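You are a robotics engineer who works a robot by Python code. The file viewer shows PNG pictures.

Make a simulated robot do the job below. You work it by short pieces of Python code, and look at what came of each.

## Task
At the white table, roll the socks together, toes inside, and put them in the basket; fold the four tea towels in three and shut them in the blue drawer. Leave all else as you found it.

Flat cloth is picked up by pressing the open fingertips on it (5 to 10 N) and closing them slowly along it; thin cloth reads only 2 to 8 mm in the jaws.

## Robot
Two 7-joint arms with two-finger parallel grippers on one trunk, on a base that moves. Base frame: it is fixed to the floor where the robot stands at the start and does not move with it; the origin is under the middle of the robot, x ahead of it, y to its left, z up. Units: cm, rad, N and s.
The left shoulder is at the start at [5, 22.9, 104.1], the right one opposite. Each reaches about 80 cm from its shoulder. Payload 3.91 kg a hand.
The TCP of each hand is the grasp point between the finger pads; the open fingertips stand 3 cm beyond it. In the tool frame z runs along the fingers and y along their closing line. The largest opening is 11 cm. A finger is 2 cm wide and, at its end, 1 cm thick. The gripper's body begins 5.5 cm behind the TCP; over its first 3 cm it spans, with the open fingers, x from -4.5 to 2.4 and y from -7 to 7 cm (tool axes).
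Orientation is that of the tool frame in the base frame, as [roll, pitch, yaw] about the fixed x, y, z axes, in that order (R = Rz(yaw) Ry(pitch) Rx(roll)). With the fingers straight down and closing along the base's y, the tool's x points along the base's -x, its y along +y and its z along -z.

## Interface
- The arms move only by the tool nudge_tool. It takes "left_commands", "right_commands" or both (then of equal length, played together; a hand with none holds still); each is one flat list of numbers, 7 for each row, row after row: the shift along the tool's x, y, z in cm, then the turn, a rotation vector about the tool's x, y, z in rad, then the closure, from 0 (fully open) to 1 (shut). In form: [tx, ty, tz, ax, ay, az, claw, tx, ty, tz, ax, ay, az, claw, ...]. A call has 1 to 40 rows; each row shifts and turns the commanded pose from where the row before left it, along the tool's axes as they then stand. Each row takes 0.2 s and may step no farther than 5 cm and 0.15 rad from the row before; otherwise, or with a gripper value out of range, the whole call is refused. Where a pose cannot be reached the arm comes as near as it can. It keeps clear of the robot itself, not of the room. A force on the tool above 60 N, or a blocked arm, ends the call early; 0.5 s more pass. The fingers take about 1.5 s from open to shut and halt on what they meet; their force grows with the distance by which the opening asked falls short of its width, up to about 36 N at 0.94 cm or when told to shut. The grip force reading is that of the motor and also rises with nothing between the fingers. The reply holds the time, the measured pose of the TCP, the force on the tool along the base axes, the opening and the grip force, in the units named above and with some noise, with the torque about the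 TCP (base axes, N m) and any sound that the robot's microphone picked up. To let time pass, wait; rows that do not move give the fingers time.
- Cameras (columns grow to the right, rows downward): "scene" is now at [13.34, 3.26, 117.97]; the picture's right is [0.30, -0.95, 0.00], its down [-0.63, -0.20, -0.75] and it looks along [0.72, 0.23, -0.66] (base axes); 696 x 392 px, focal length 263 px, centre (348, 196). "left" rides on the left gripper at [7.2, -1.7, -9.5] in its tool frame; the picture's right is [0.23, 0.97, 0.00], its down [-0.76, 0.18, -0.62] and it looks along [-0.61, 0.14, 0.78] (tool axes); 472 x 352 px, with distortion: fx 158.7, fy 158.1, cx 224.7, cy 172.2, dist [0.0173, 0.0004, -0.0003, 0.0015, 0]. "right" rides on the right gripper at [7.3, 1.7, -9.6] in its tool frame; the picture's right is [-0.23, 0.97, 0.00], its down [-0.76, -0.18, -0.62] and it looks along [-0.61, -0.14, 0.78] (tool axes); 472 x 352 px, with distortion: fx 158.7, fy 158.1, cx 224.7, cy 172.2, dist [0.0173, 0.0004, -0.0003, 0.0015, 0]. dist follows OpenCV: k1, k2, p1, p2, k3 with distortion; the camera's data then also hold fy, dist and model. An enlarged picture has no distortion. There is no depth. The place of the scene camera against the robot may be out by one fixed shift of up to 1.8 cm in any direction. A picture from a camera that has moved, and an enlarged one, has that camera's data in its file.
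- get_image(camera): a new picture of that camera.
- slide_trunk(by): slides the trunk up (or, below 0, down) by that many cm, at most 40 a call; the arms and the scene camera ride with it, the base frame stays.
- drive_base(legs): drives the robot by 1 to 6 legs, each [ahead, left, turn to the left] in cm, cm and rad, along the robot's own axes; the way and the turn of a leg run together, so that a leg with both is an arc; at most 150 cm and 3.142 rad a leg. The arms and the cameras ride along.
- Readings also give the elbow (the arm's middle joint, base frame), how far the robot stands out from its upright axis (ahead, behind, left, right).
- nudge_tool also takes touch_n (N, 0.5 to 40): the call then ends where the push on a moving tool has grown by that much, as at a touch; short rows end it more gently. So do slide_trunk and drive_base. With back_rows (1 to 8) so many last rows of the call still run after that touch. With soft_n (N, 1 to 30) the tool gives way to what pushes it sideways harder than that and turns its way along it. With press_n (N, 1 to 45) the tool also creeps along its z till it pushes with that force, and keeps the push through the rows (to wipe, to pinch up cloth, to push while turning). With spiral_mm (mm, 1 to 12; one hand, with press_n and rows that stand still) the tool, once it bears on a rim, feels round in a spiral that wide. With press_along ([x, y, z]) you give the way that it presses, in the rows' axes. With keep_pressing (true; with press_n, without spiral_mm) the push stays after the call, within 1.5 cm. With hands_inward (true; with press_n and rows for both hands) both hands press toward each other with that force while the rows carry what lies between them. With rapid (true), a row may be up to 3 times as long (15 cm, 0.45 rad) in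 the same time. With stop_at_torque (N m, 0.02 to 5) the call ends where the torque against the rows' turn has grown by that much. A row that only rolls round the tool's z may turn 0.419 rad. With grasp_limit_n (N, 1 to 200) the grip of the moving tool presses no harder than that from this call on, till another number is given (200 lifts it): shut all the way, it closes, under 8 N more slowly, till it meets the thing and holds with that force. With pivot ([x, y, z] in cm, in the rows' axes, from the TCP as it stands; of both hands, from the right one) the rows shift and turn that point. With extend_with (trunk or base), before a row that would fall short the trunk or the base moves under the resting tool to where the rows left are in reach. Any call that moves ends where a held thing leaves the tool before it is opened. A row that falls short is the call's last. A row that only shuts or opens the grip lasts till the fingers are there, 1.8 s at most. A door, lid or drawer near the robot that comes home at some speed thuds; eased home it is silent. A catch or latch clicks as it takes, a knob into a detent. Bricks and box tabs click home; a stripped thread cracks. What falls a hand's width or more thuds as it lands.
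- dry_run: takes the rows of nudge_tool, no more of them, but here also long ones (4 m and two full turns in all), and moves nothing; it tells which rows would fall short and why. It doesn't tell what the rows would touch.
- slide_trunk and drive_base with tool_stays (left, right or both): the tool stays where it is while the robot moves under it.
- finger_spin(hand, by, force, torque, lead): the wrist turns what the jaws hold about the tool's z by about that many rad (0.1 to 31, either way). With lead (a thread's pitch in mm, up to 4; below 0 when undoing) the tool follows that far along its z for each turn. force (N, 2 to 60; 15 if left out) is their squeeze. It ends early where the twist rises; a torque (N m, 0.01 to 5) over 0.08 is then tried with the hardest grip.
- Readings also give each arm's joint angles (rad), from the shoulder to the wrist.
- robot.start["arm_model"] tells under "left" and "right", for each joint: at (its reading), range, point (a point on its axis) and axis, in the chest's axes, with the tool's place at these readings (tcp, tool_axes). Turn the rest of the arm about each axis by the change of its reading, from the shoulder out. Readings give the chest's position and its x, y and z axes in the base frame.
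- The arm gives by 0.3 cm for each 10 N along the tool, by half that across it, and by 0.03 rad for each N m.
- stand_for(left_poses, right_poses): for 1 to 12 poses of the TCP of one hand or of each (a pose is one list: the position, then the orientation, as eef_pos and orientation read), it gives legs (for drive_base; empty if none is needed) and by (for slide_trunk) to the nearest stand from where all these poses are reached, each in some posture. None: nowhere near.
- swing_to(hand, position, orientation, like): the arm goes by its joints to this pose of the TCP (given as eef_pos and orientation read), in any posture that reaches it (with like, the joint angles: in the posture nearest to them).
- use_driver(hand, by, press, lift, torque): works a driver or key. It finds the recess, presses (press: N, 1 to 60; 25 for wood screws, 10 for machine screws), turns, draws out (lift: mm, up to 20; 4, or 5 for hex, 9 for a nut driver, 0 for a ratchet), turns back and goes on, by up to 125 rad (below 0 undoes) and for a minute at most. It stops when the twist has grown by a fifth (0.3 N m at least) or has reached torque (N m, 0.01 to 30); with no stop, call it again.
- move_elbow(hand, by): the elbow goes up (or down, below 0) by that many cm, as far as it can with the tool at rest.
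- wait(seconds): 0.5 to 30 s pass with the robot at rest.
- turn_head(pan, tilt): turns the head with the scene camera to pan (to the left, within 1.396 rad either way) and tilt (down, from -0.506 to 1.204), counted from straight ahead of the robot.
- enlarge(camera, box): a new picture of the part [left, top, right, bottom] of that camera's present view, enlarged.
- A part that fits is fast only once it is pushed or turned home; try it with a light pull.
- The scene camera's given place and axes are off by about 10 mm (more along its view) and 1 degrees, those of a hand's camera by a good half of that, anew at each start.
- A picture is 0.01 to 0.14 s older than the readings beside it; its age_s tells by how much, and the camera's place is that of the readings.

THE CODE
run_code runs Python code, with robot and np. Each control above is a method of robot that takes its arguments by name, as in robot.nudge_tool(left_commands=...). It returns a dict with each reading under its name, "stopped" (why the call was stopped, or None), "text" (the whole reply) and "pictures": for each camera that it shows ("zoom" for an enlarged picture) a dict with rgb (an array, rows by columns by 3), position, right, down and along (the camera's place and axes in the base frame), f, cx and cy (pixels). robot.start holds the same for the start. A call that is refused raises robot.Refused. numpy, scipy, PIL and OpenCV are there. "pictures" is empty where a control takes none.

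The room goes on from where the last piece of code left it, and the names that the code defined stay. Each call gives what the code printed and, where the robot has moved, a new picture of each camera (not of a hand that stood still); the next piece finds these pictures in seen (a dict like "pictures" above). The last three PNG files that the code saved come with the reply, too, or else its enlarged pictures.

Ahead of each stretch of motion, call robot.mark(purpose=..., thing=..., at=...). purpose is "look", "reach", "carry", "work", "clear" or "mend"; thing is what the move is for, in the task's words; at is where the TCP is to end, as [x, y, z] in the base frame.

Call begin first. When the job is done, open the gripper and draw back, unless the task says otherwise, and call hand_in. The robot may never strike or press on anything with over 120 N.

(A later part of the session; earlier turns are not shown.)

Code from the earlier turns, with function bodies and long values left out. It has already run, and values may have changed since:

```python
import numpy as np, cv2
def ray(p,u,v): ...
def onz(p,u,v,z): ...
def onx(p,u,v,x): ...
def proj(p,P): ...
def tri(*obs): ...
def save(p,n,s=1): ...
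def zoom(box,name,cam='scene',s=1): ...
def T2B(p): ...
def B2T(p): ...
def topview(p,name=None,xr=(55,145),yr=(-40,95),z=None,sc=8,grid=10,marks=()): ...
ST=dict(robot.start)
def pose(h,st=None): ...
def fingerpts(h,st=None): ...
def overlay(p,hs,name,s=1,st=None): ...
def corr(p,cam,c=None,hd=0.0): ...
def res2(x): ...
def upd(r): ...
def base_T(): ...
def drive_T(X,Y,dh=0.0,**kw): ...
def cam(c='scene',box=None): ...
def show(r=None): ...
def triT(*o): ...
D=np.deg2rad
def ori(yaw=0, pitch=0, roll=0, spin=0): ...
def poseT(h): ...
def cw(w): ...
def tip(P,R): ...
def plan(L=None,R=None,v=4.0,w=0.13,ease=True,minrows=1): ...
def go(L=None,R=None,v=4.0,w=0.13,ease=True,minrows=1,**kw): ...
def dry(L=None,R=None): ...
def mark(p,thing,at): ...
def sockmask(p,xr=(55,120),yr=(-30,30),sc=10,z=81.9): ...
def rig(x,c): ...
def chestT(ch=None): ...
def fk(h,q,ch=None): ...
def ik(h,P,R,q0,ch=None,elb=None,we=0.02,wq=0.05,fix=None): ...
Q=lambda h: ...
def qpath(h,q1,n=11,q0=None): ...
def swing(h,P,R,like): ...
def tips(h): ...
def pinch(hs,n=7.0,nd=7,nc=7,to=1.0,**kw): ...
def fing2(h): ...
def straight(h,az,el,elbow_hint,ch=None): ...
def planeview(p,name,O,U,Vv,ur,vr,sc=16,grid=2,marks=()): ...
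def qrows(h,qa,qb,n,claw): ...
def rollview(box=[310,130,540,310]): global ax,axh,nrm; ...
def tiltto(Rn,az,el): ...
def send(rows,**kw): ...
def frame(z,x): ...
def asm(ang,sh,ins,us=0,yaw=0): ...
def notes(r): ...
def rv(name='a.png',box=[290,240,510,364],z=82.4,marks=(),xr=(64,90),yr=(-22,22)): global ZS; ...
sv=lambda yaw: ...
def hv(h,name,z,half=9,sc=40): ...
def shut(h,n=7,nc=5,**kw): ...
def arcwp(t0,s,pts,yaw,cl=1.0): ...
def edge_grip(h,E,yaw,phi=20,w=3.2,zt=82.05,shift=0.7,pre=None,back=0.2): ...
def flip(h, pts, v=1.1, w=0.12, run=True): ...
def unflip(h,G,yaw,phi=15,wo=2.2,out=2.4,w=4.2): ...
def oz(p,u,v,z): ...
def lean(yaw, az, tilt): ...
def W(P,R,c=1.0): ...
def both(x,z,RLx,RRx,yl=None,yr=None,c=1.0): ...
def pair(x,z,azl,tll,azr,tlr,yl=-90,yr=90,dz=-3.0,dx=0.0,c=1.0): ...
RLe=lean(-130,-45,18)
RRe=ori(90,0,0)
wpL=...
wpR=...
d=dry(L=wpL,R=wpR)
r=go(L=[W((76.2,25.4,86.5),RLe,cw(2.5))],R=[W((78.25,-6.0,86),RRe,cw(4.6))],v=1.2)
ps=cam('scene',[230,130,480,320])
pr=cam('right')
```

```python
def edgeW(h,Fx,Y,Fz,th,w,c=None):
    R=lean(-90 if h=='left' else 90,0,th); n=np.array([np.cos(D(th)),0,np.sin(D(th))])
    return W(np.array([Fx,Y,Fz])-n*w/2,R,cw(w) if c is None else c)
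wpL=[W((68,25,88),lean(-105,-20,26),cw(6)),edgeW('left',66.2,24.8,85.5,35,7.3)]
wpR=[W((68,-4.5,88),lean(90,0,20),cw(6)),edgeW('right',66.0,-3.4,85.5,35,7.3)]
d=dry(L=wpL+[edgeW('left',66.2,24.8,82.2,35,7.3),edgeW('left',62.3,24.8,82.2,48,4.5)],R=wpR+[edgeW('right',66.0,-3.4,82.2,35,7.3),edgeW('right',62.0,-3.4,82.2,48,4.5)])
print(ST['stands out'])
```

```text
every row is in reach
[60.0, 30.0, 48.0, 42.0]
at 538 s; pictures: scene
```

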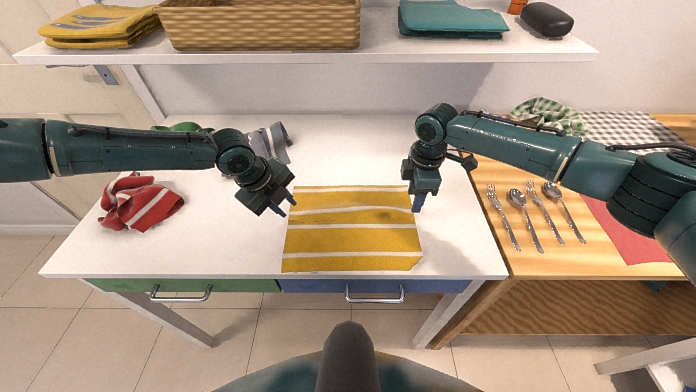

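```python
mark('reach','yellow tea towel',wpL[-1][0])
r=go(L=wpL,R=wpR,v=2.0,w=0.12); show(r)
pl=cam('left'); pr=cam('right')
topview(pl,'hl.png',xr=(56,72),yr=(17,33),z=82.0,sc=40,grid=1)
topview(pr,'hr.png',xr=(56,72),yr=(-11,5),z=82.0,sc=40,grid=1)
save(pr,'r.png',2)
```

```text
left T [61.55 24.72 85.87] z [ 0.57  0.   -0.82] x [-0.  1.  0.] w 7.2 g 0.0 F [ 0.19  0.37 -1.8 ] 
   q [ 1.29  0.72 -2.07  2.22  0.32 -1.32  0.31] elb [ 52.04  52.13 113.61]
right T [61.36 -3.49 85.94] z [ 0.57  0.   -0.82] x [ 0.01 -1.    0.  ] w 7.13 g 0.0 F [-0.47  0.62  1.1 ] 
   q [ 1.02  0.76 -1.79  2.22  0.27 -1.41  0.12] elb [ 49.23 -32.77 108.6 ]
t 540.7 base (array([23.9 ,  9.97]), -0.000630448762846153) chest 121.34
at 541 s; pictures: scene, right, left, hl.png, hr.png, r.png
```

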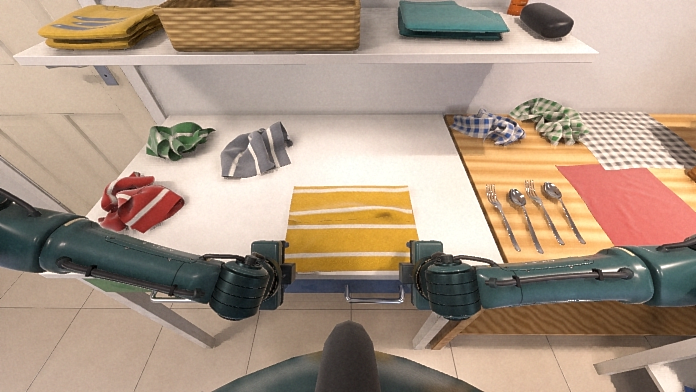

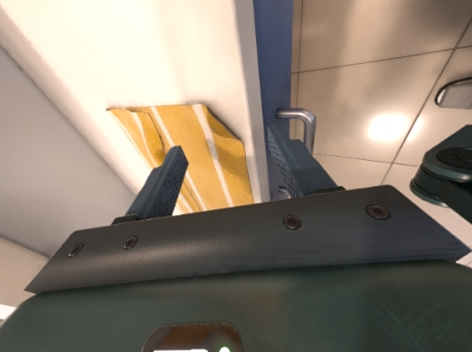

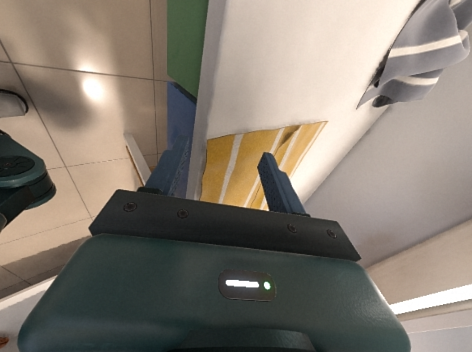

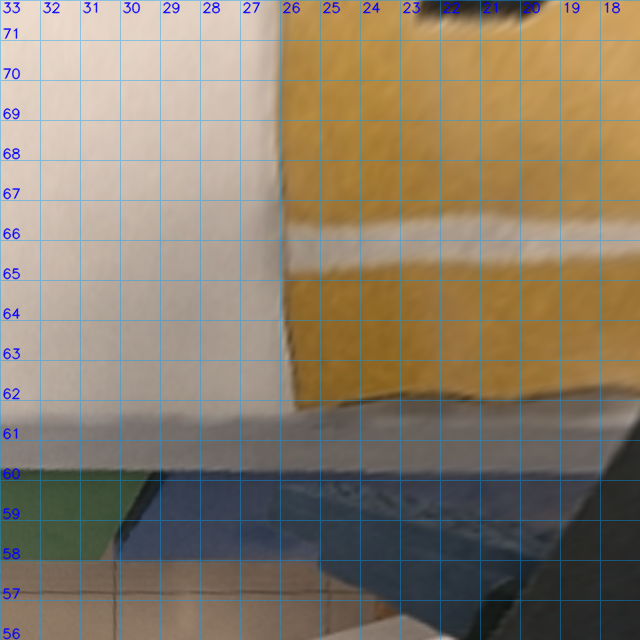

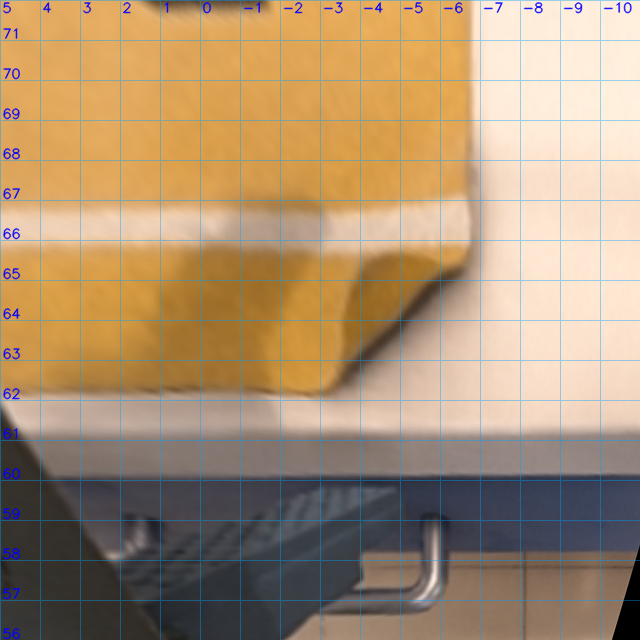

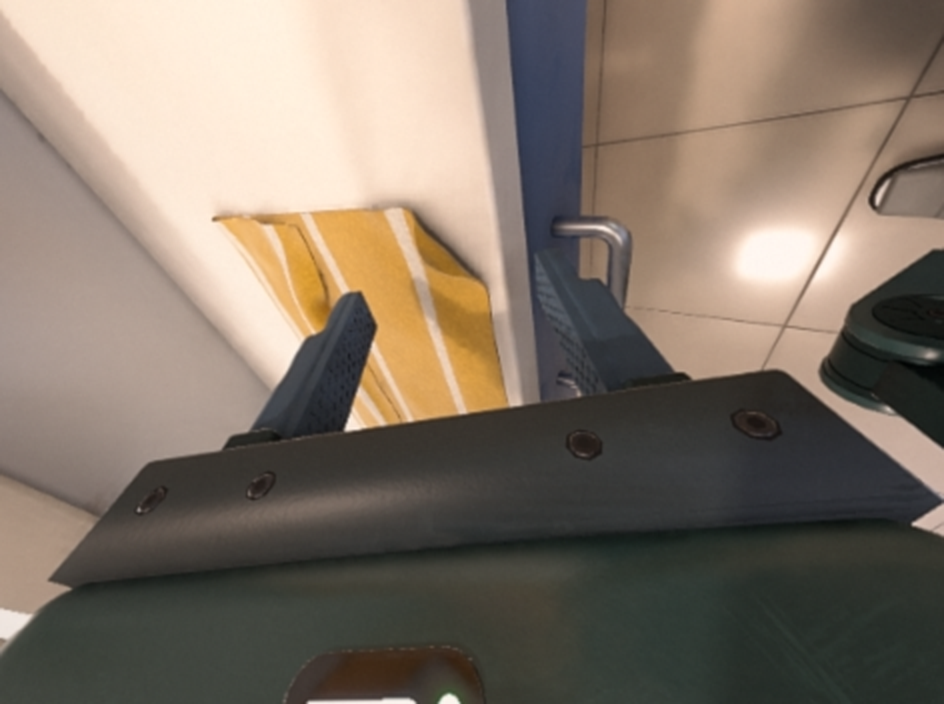

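```python
YLe,YRe=25.0,-3.2
mark('work','yellow tea towel',edgeW('left',62.1,YLe,82.2,48,4.5)[0])
r=go(L=[edgeW('left',65.8,YLe,82.25,35,7.3)],R=[edgeW('right',66.1,YRe,82.15,35,7.3)],v=1.0); print(r['stopped'],ST['left_ft_force'],ST['right_ft_force'])
r=go(L=[edgeW('left',62.2,YLe,82.2,48,4.8)],R=[edgeW('right',61.9,YRe,82.1,48,4.8)],v=0.7,w=0.05); print(r['stopped'],ST['left_ft_force'],ST['right_ft_force'])
pl=cam('left',[130,60,330,230]); pr=cam('right',[130,60,330,230])
save(pl,'l.png',2); save(pr,'r.png',2)
ps=cam('scene',[230,130,480,320]); save(ps,'s.png',2)
```

```text
None [0.1, 0.3, -1.8] [-1.0, 0.5, 2.3]
None [0.3, 0.7, -2.7] [0.2, 1.0, 2.9]
at 544 s; pictures: scene, right, left, l.png, r.png, s.png
```

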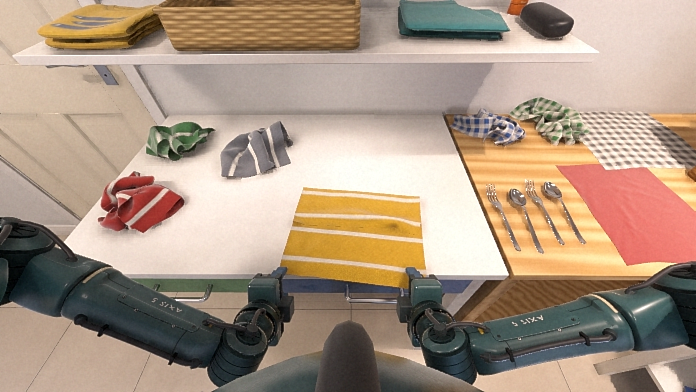

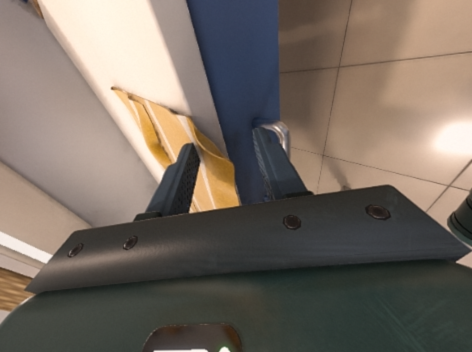

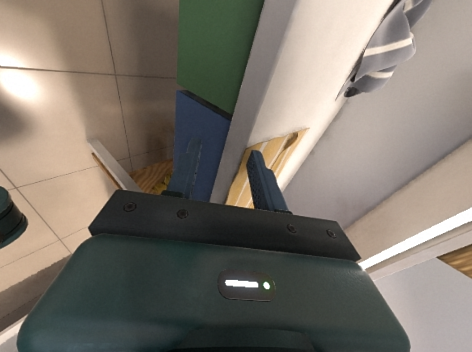

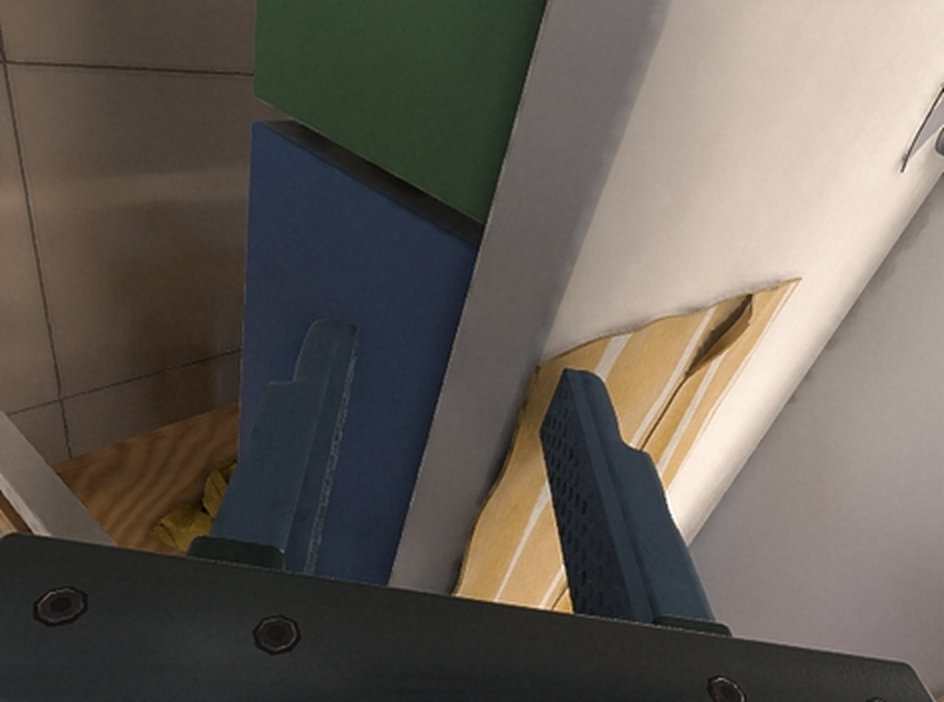

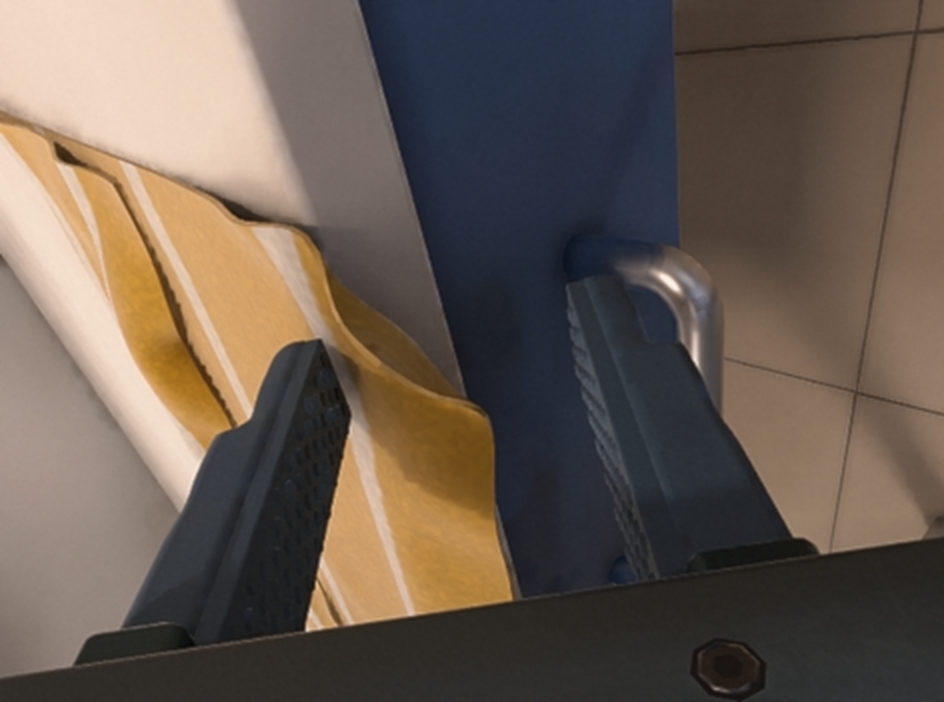

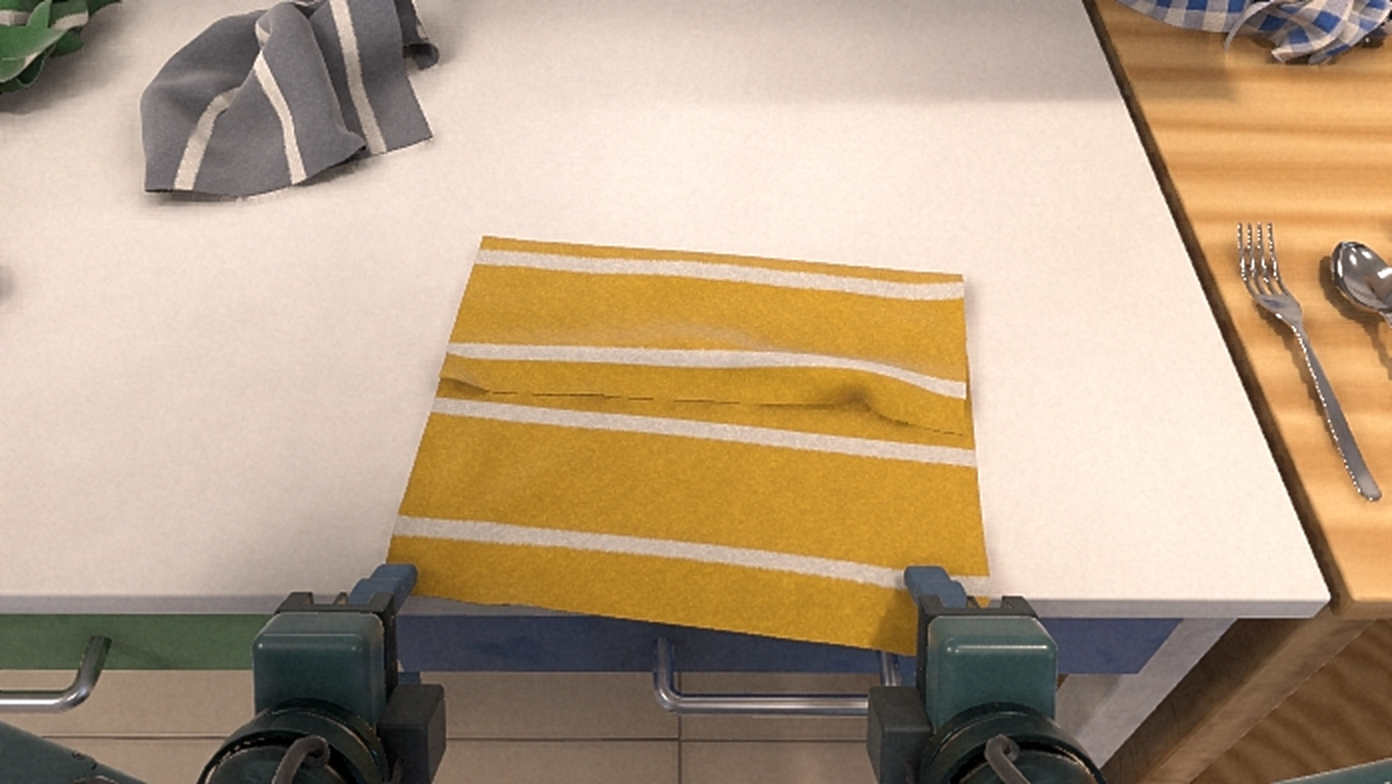

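```python
mark('mend','yellow tea towel',edgeW('left',62.1,YLe,82.0,48,4.5)[0])
r=go(R=[edgeW('right',61.1,YRe,82.4,48,4.0),edgeW('right',60.1,YRe,80.8,48,0.0,1.0)],L=[edgeW('left',64.0,YLe,83.2,42,6.0),edgeW('left',65.7,YLe,82.6,35,7.3)],v=0.7,w=0.06,minrows=6)
print(r['stopped'],ST['right_width'],ST['right_ft_force'])
r=go(L=[edgeW('left',65.7,YLe,81.3,35,7.3)],v=0.2,ease=False,touch_n=2.0); print(r['stopped'],ST['left_ft_force'],tips('left'))
Fz=tips('left')[2]+np.sin(D(35))*ST['left_width']/2; print(Fz,ST['right_width'])
pr=cam('right',[130,60,330,230]); save(pr,'r.png',2)
pl=cam('left',[130,60,330,230]); save(pl,'l.png',2)
```

```text
None 0.19 [-0.5, 0.6, 1.0]
  >> stopped in row 6 (left hand): the force on the tool changed by as much as was asked; the commanded pose now lies on the row's line, as far along as the tool got
STOPPED stopped in row 6 (left hand): the force on the tool changed by as much as was asked; the commanded pose now lies on the row's line, as far along as the tool got
stopped in row 6 (left hand): the force on the tool changed by as much as was asked; the commanded pose now lies on the row's line, as far along as the tool got [0.1, 0.4, -1.2] [62.73 25.06 79.85]
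81.89954119436672 0.19
at 548 s; pictures: scene, right, left, r.png, l.png
```

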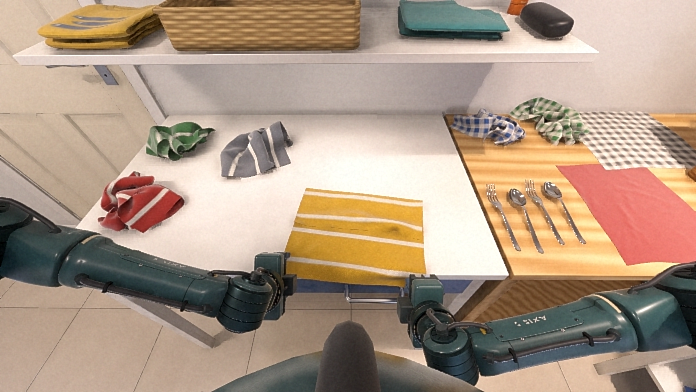

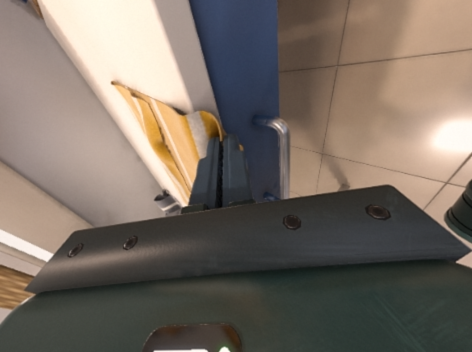

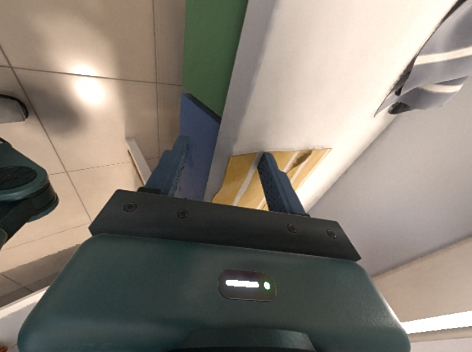

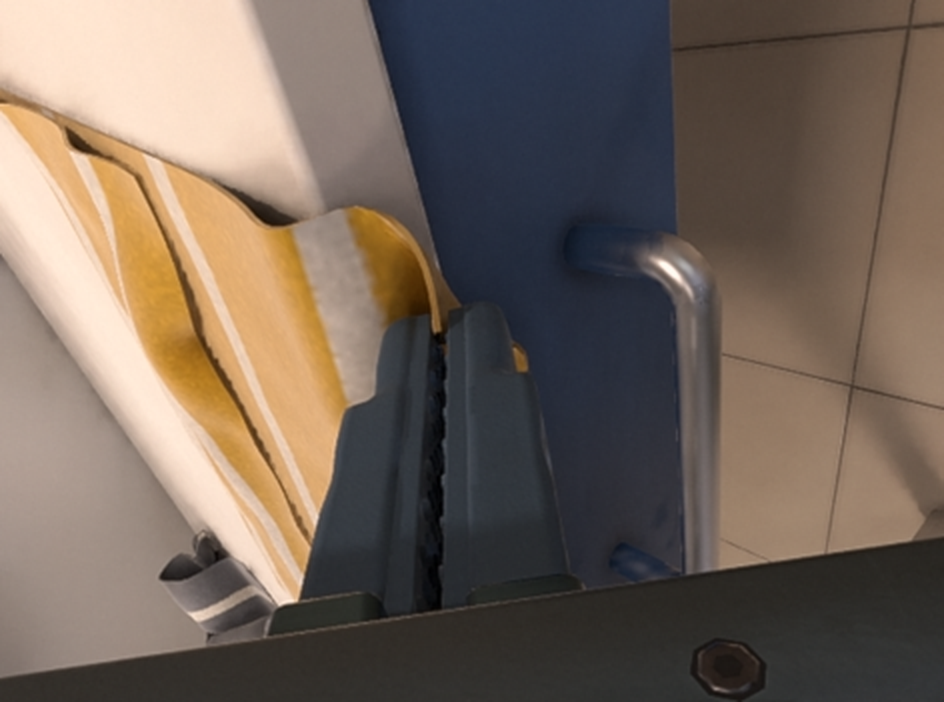

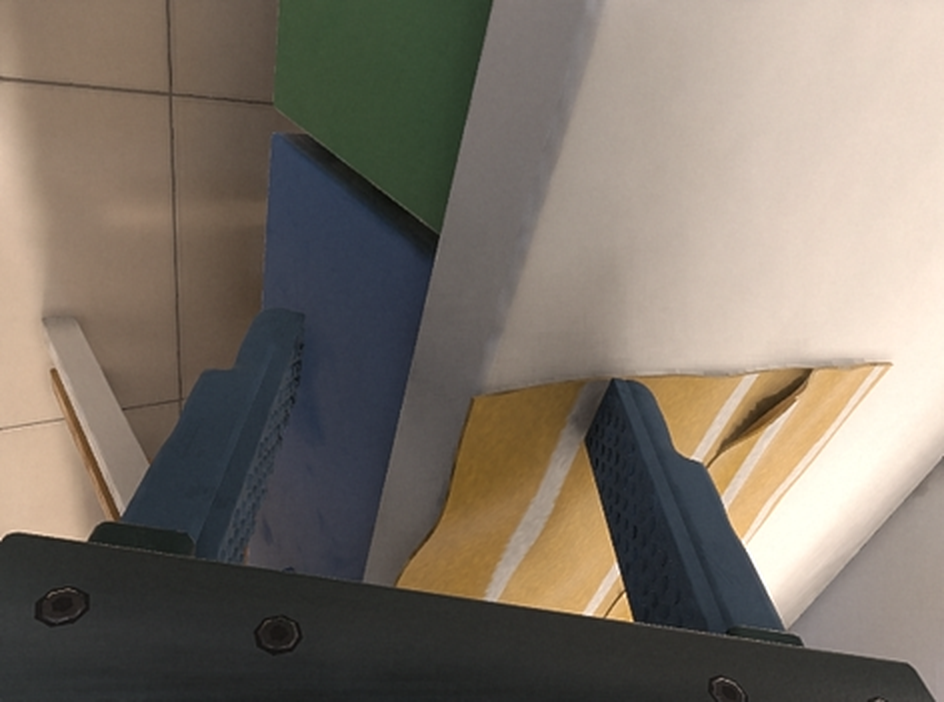

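```python
mark('work','yellow tea towel',edgeW('left',60.3,YLe,80.5,48,0)[0])
r=go(L=[edgeW('left',62.5,YLe,81.8,48,4.8)],v=0.7,w=0.05); print(r['stopped'],ST['left_ft_force'])
pl=cam('left',[130,60,330,230]); save(pl,'l0.png',2)
r=go(L=[edgeW('left',61.6,YLe,82.2,48,4.0),edgeW('left',60.3,YLe,80.6,48,0.0,1.0)],v=0.7,w=0.06,minrows=6); print(r['stopped'],ST['left_width'],ST['left_ft_force'])
pl=cam('left',[130,60,330,230]); save(pl,'l.png',2)
ps=cam('scene',[230,130,480,320]); topview(ps,'t.png',xr=(54,94),yr=(-12,32),z=82.3,sc=20,grid=2)
```

```text
None [1.0, 0.8, 0.0]
None 0.0 [0.2, 0.6, -2.5]
at 552 s; pictures: scene, left, l0.png, l.png, t.png
```

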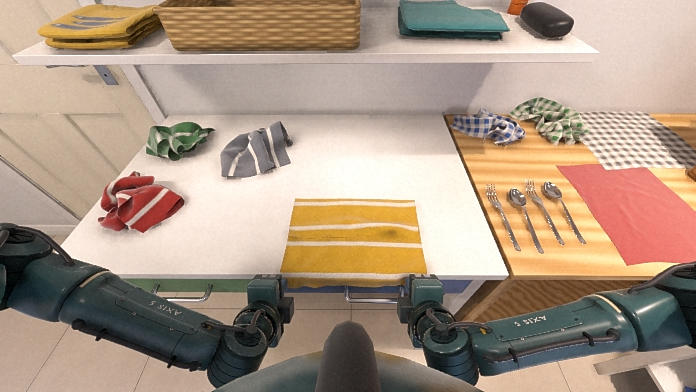

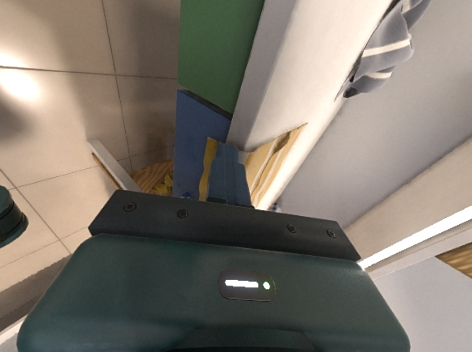

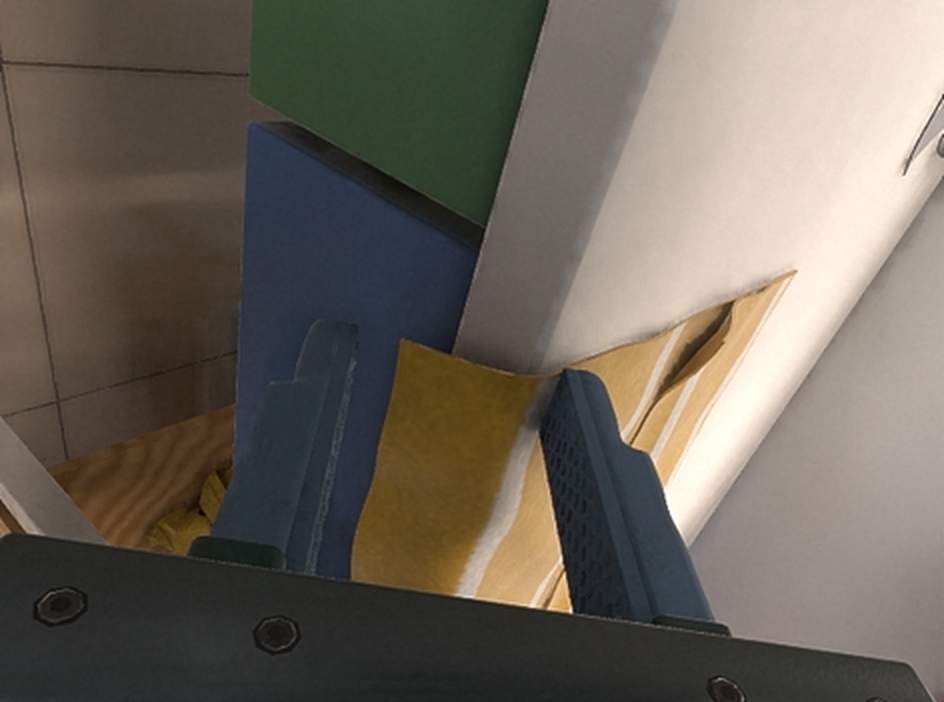

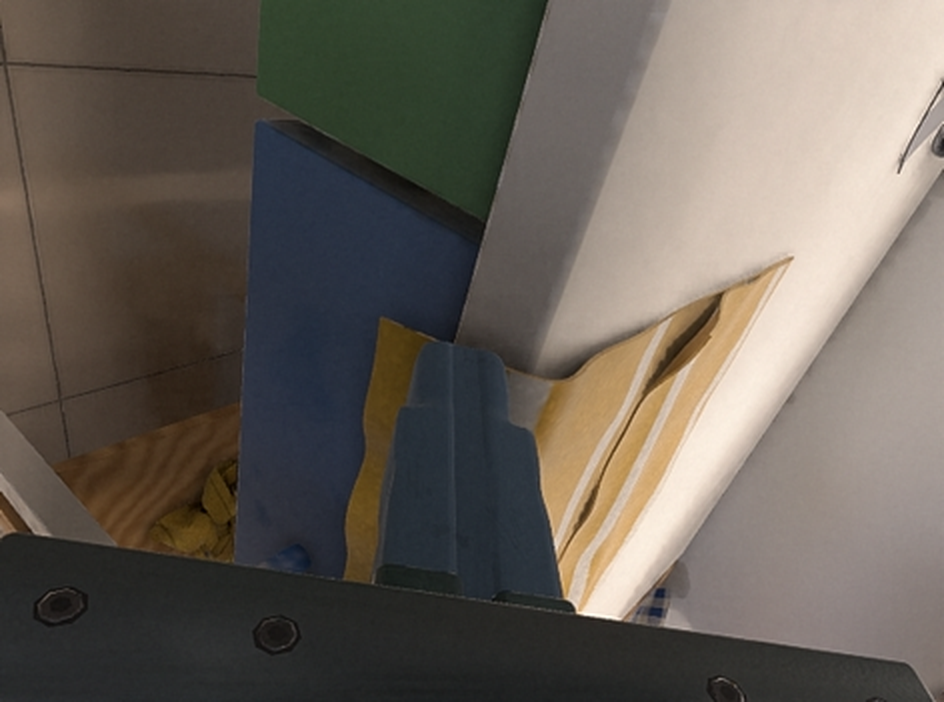

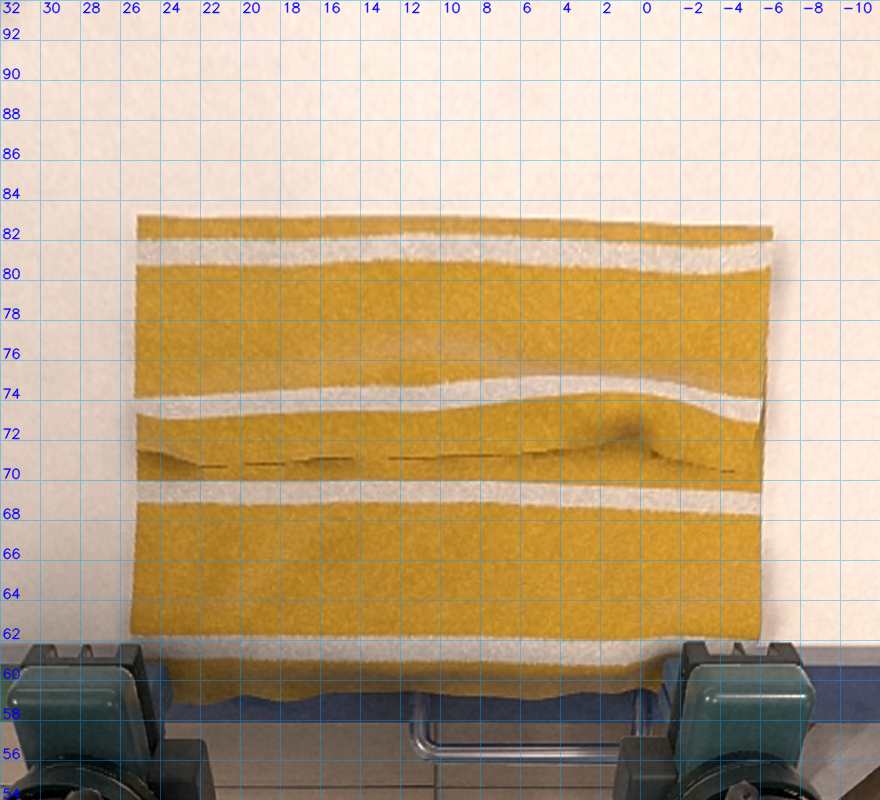

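```python
def onY(p,u,v,Y):
    a=B2T(onz(p,u,v,80.0)); b=B2T(onz(p,u,v,70.0)); t=(Y-a[1])/(b[1]-a[1]); return np.round(a+t*(b-a),2)
for Y in (25.0,25.4,25.8): print(Y,'corner',onY(pl,381/2,318/2,Y),'stripe',onY(pl,530/2,377/2,Y))
print('table edge top',oz(pl,610/2,150/2,81.8), oz(pl,560/2,320/2,81.8))
def scoop(h,T,th,az,w):
    R=lean((-90 if h=='left' else 90)+az,az,th); return W(T,R,cw(w) if w>0 else 1.0)
for th,az in [(80,-25),(75,-20),(70,-15)]:
    print(th,az); dry(L=[scoop('left',(58,26,81.5),60,az/2,5),scoop('left',(58.5,26.3,80.3),th,az,6),scoop('left',(61.6,24.9,80),th,az,6),scoop('left',(59.8,25.6,81.3),th,az,0)])
```

```text
25.0 corner [60.86 25.   77.34] stripe [62.31 25.   81.31]
25.4 corner [60.27 25.4  77.87] stripe [61.65 25.4  81.64]
25.8 corner [59.67 25.8  78.4 ] stripe [60.98 25.8  81.97]
table edge top [61.3 30.6 81.8] [61.8 27.  81.8]
80 -25
every row is in reach
75 -20
every row is in reach
70 -15
every row is in reach
at 552 s; pictures: scene
```

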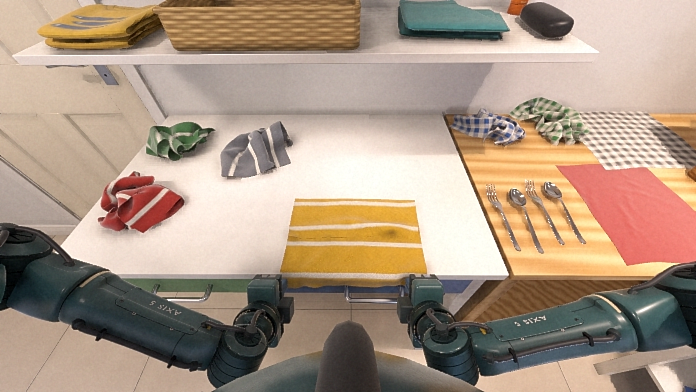

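```python
mark('mend','yellow tea towel',scoop('left',(59.3,25.6,81.3),80,-20,0)[0])
wp=[scoop('left',(58.0,25.8,81.8),56,-6,2.5),scoop('left',(58.0,26.3,80.6),78,-20,6.5),scoop('left',(61.6,25.0,80.0),80,-20,6.5)]
d=dry(L=wp)
if 'every row' in d['text']:
    r=go(L=wp,v=1.0,w=0.12,touch_n=6); print(r['stopped'])
    pl=cam('left',[130,60,330,230]); save(pl,'l0.png',2)
```

```text
every row is in reach
None
at 557 s; pictures: scene, left, l0.png
```

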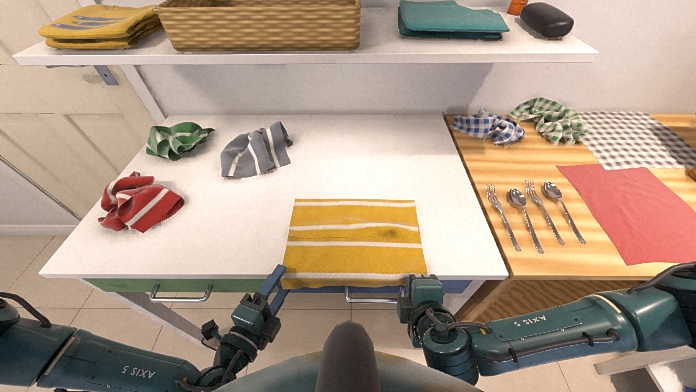

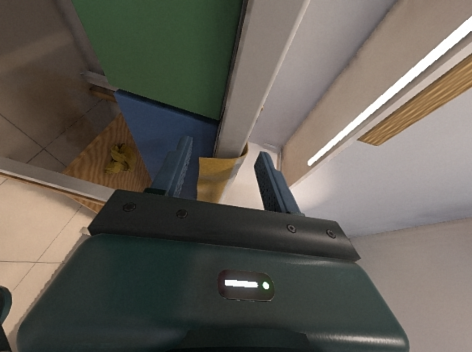

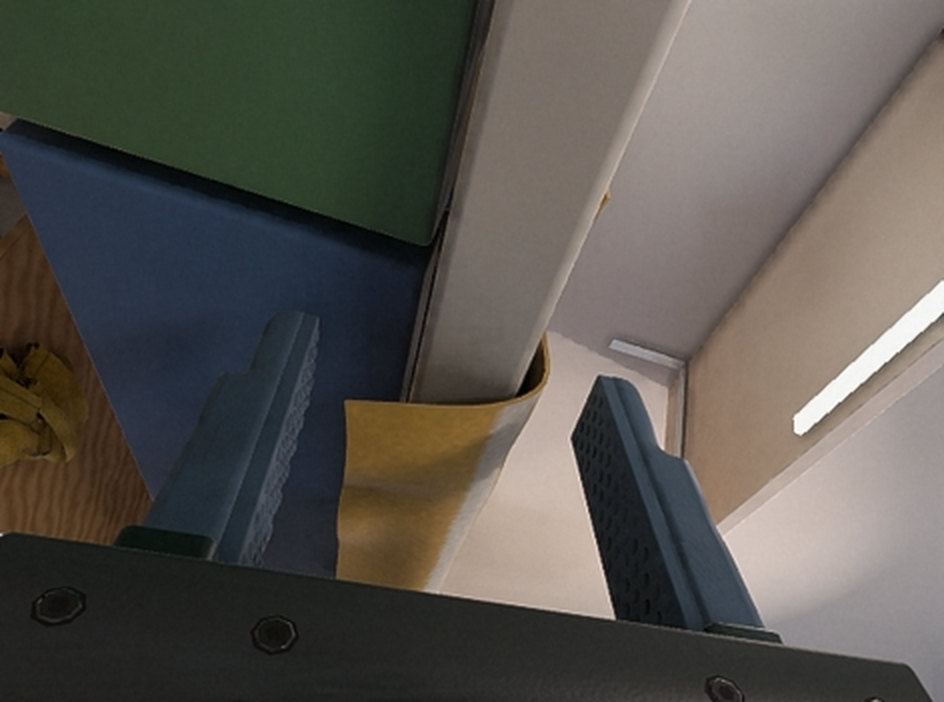

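```python
for Y in (24.6,25.0,25.4,25.8): print(Y,onY(pl,345/2,401/2,Y))
print(fing2('left'))
```

```text
24.6 [60.44 24.6  77.75]
25.0 [60.16 25.   77.84]
25.4 [59.87 25.4  77.92]
25.8 [59.58 25.8  78.01]
[array([61.06, 25.18, 76.46]), array([62.29, 24.76, 83.64])]
at 557 s; pictures: none, as the robot has not moved
```

```python
r=go(L=[scoop('left',(61.0,25.1,80.3),80,-20,3.5),scoop('left',(59.4,25.6,81.4),78,-20,0)],v=0.5,minrows=8,ease=False); print(r['stopped'],ST['left_width'],ST['left_grasp_force'])
pl=cam('left',[130,60,330,230]); save(pl,'l.png',2)
ps=cam('scene',[230,130,480,320]); topview(ps,'t.png',xr=(54,94),yr=(-12,32),z=82.3,sc=20,grid=2)
pr=cam('right',[160,80,290,190]); save(pr,'r.png',2)
```

```text
None 0.19 35.0
at 559 s; pictures: scene, left, l.png, t.png, r.png
```

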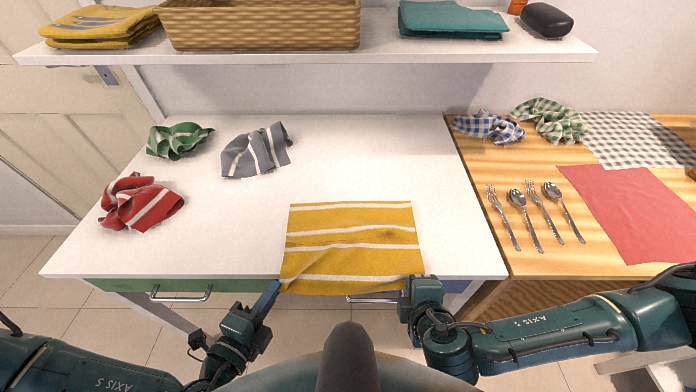

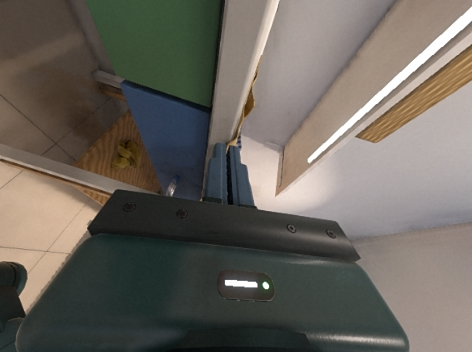

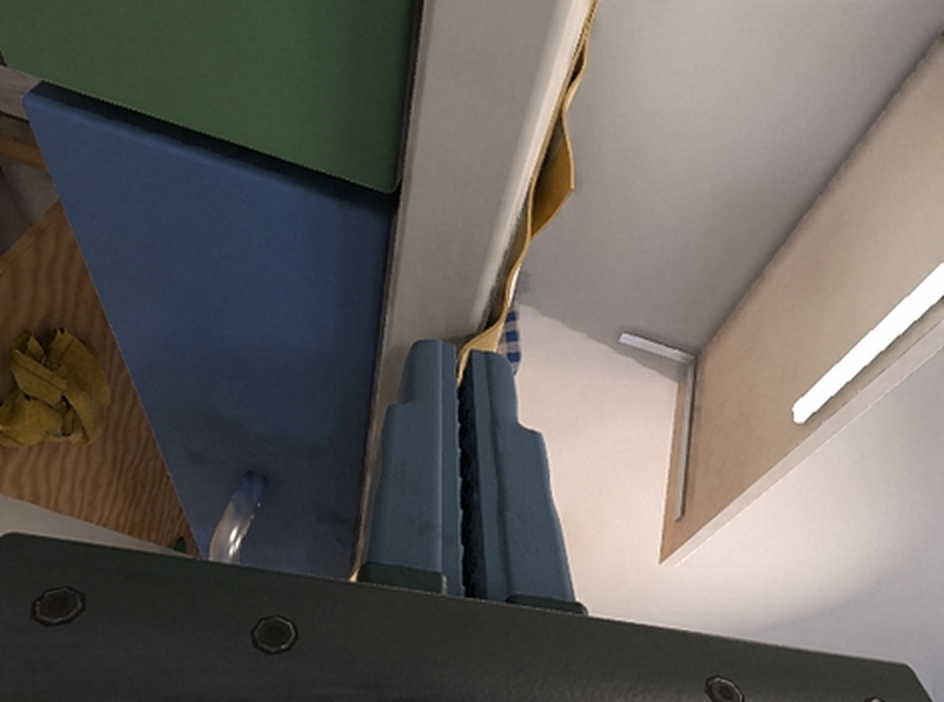

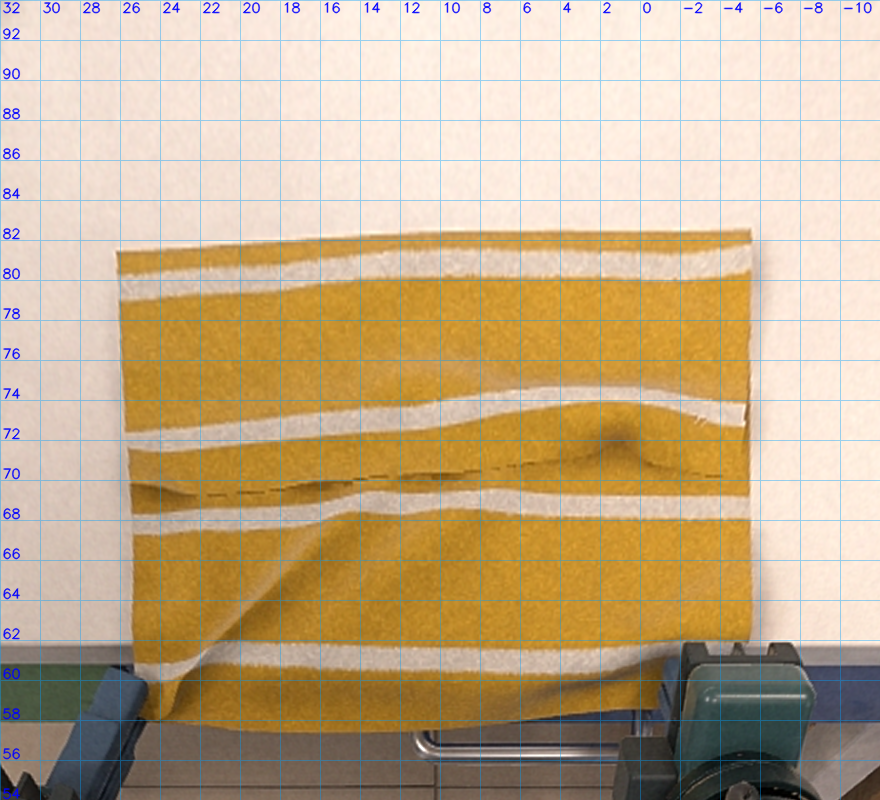

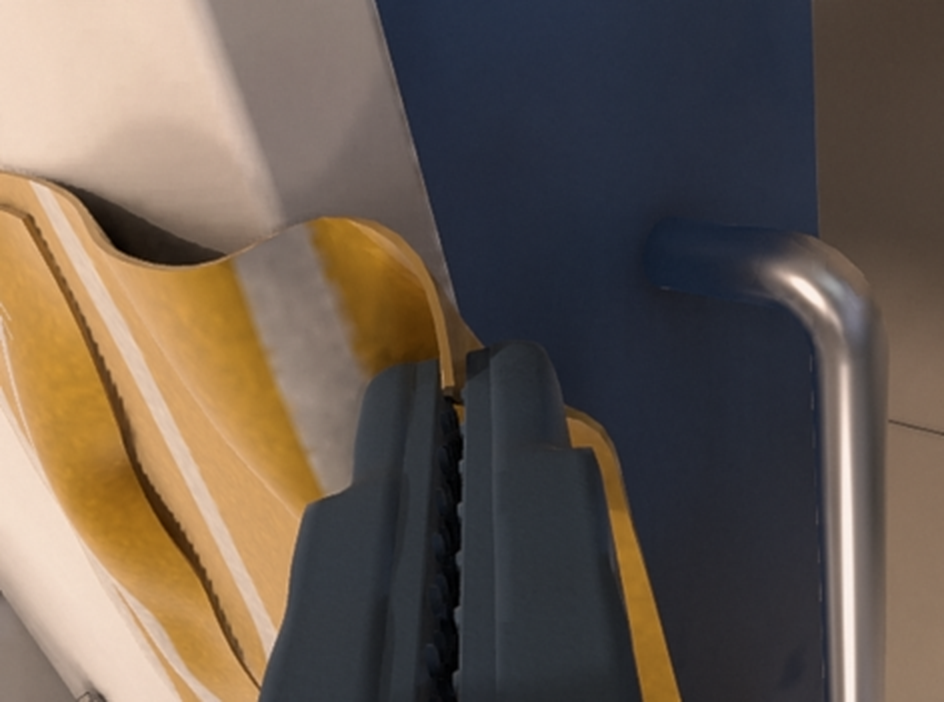

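```python
wpL=[scoop('left',(60.5,25.6,86.0),60,-15,0),scoop('left',(65,25.6,90.8),35,-8,0),scoop('left',(71.5,25.7,92),15,0,0),scoop('left',(77.8,25.9,89),2,0,0),scoop('left',(80.6,26.0,84.0),-5,0,0)]
wpR=[scoop('right',(60.8,-4.2,85.5),42,0,0),scoop('right',(65.5,-5.0,90.6),28,0,0),scoop('right',(72,-5.2,92),12,0,0),scoop('right',(78.2,-5.2,89),2,0,0),scoop('right',(81.0,-5.2,84.0),-5,0,0)]
d=dry(L=wpL,R=wpR)
if 'every row' in d['text']:
    mark('work','yellow tea towel',wpL[-1][0])
    r=go(L=wpL,R=wpR,v=1.3,w=0.12,touch_n=8) ; show(r)
    ps=cam('scene',[230,130,480,320]); save(ps,'s.png',2); topview(ps,'t.png',xr=(54,94),yr=(-12,32),z=82.5,sc=20,grid=2)
    pr=cam('right',[130,60,330,230]); save(pr,'r.png',2)
```

```text
every row is in reach
left T [80.77 25.98 86.95] z [-0.09  0.   -1.  ] x [ 0.  1. -0.] w 0.19 g 35.1 F [-0.03 -1.02  0.1 ] 
   q [ 1.33  0.34 -1.67  0.95  1.54 -1.37 -0.95] elb [ 57.94  41.4  114.  ]
right T [81.22 -5.18 87.02] z [-0.08  0.   -1.  ] x [ 0. -1. -0.] w 0.17 g 9.0 F [0.36 1.56 1.3 ] 
   q [ 1.25  0.32 -1.48  0.92  1.38 -1.45 -0.96] elb [ 57.63 -20.56 112.  ]
t 573.2 base (array([23.9 ,  9.97]), -0.000630448762846153) chest 121.17
at 573 s; pictures: scene, right, left, s.png, t.png, r.png
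```

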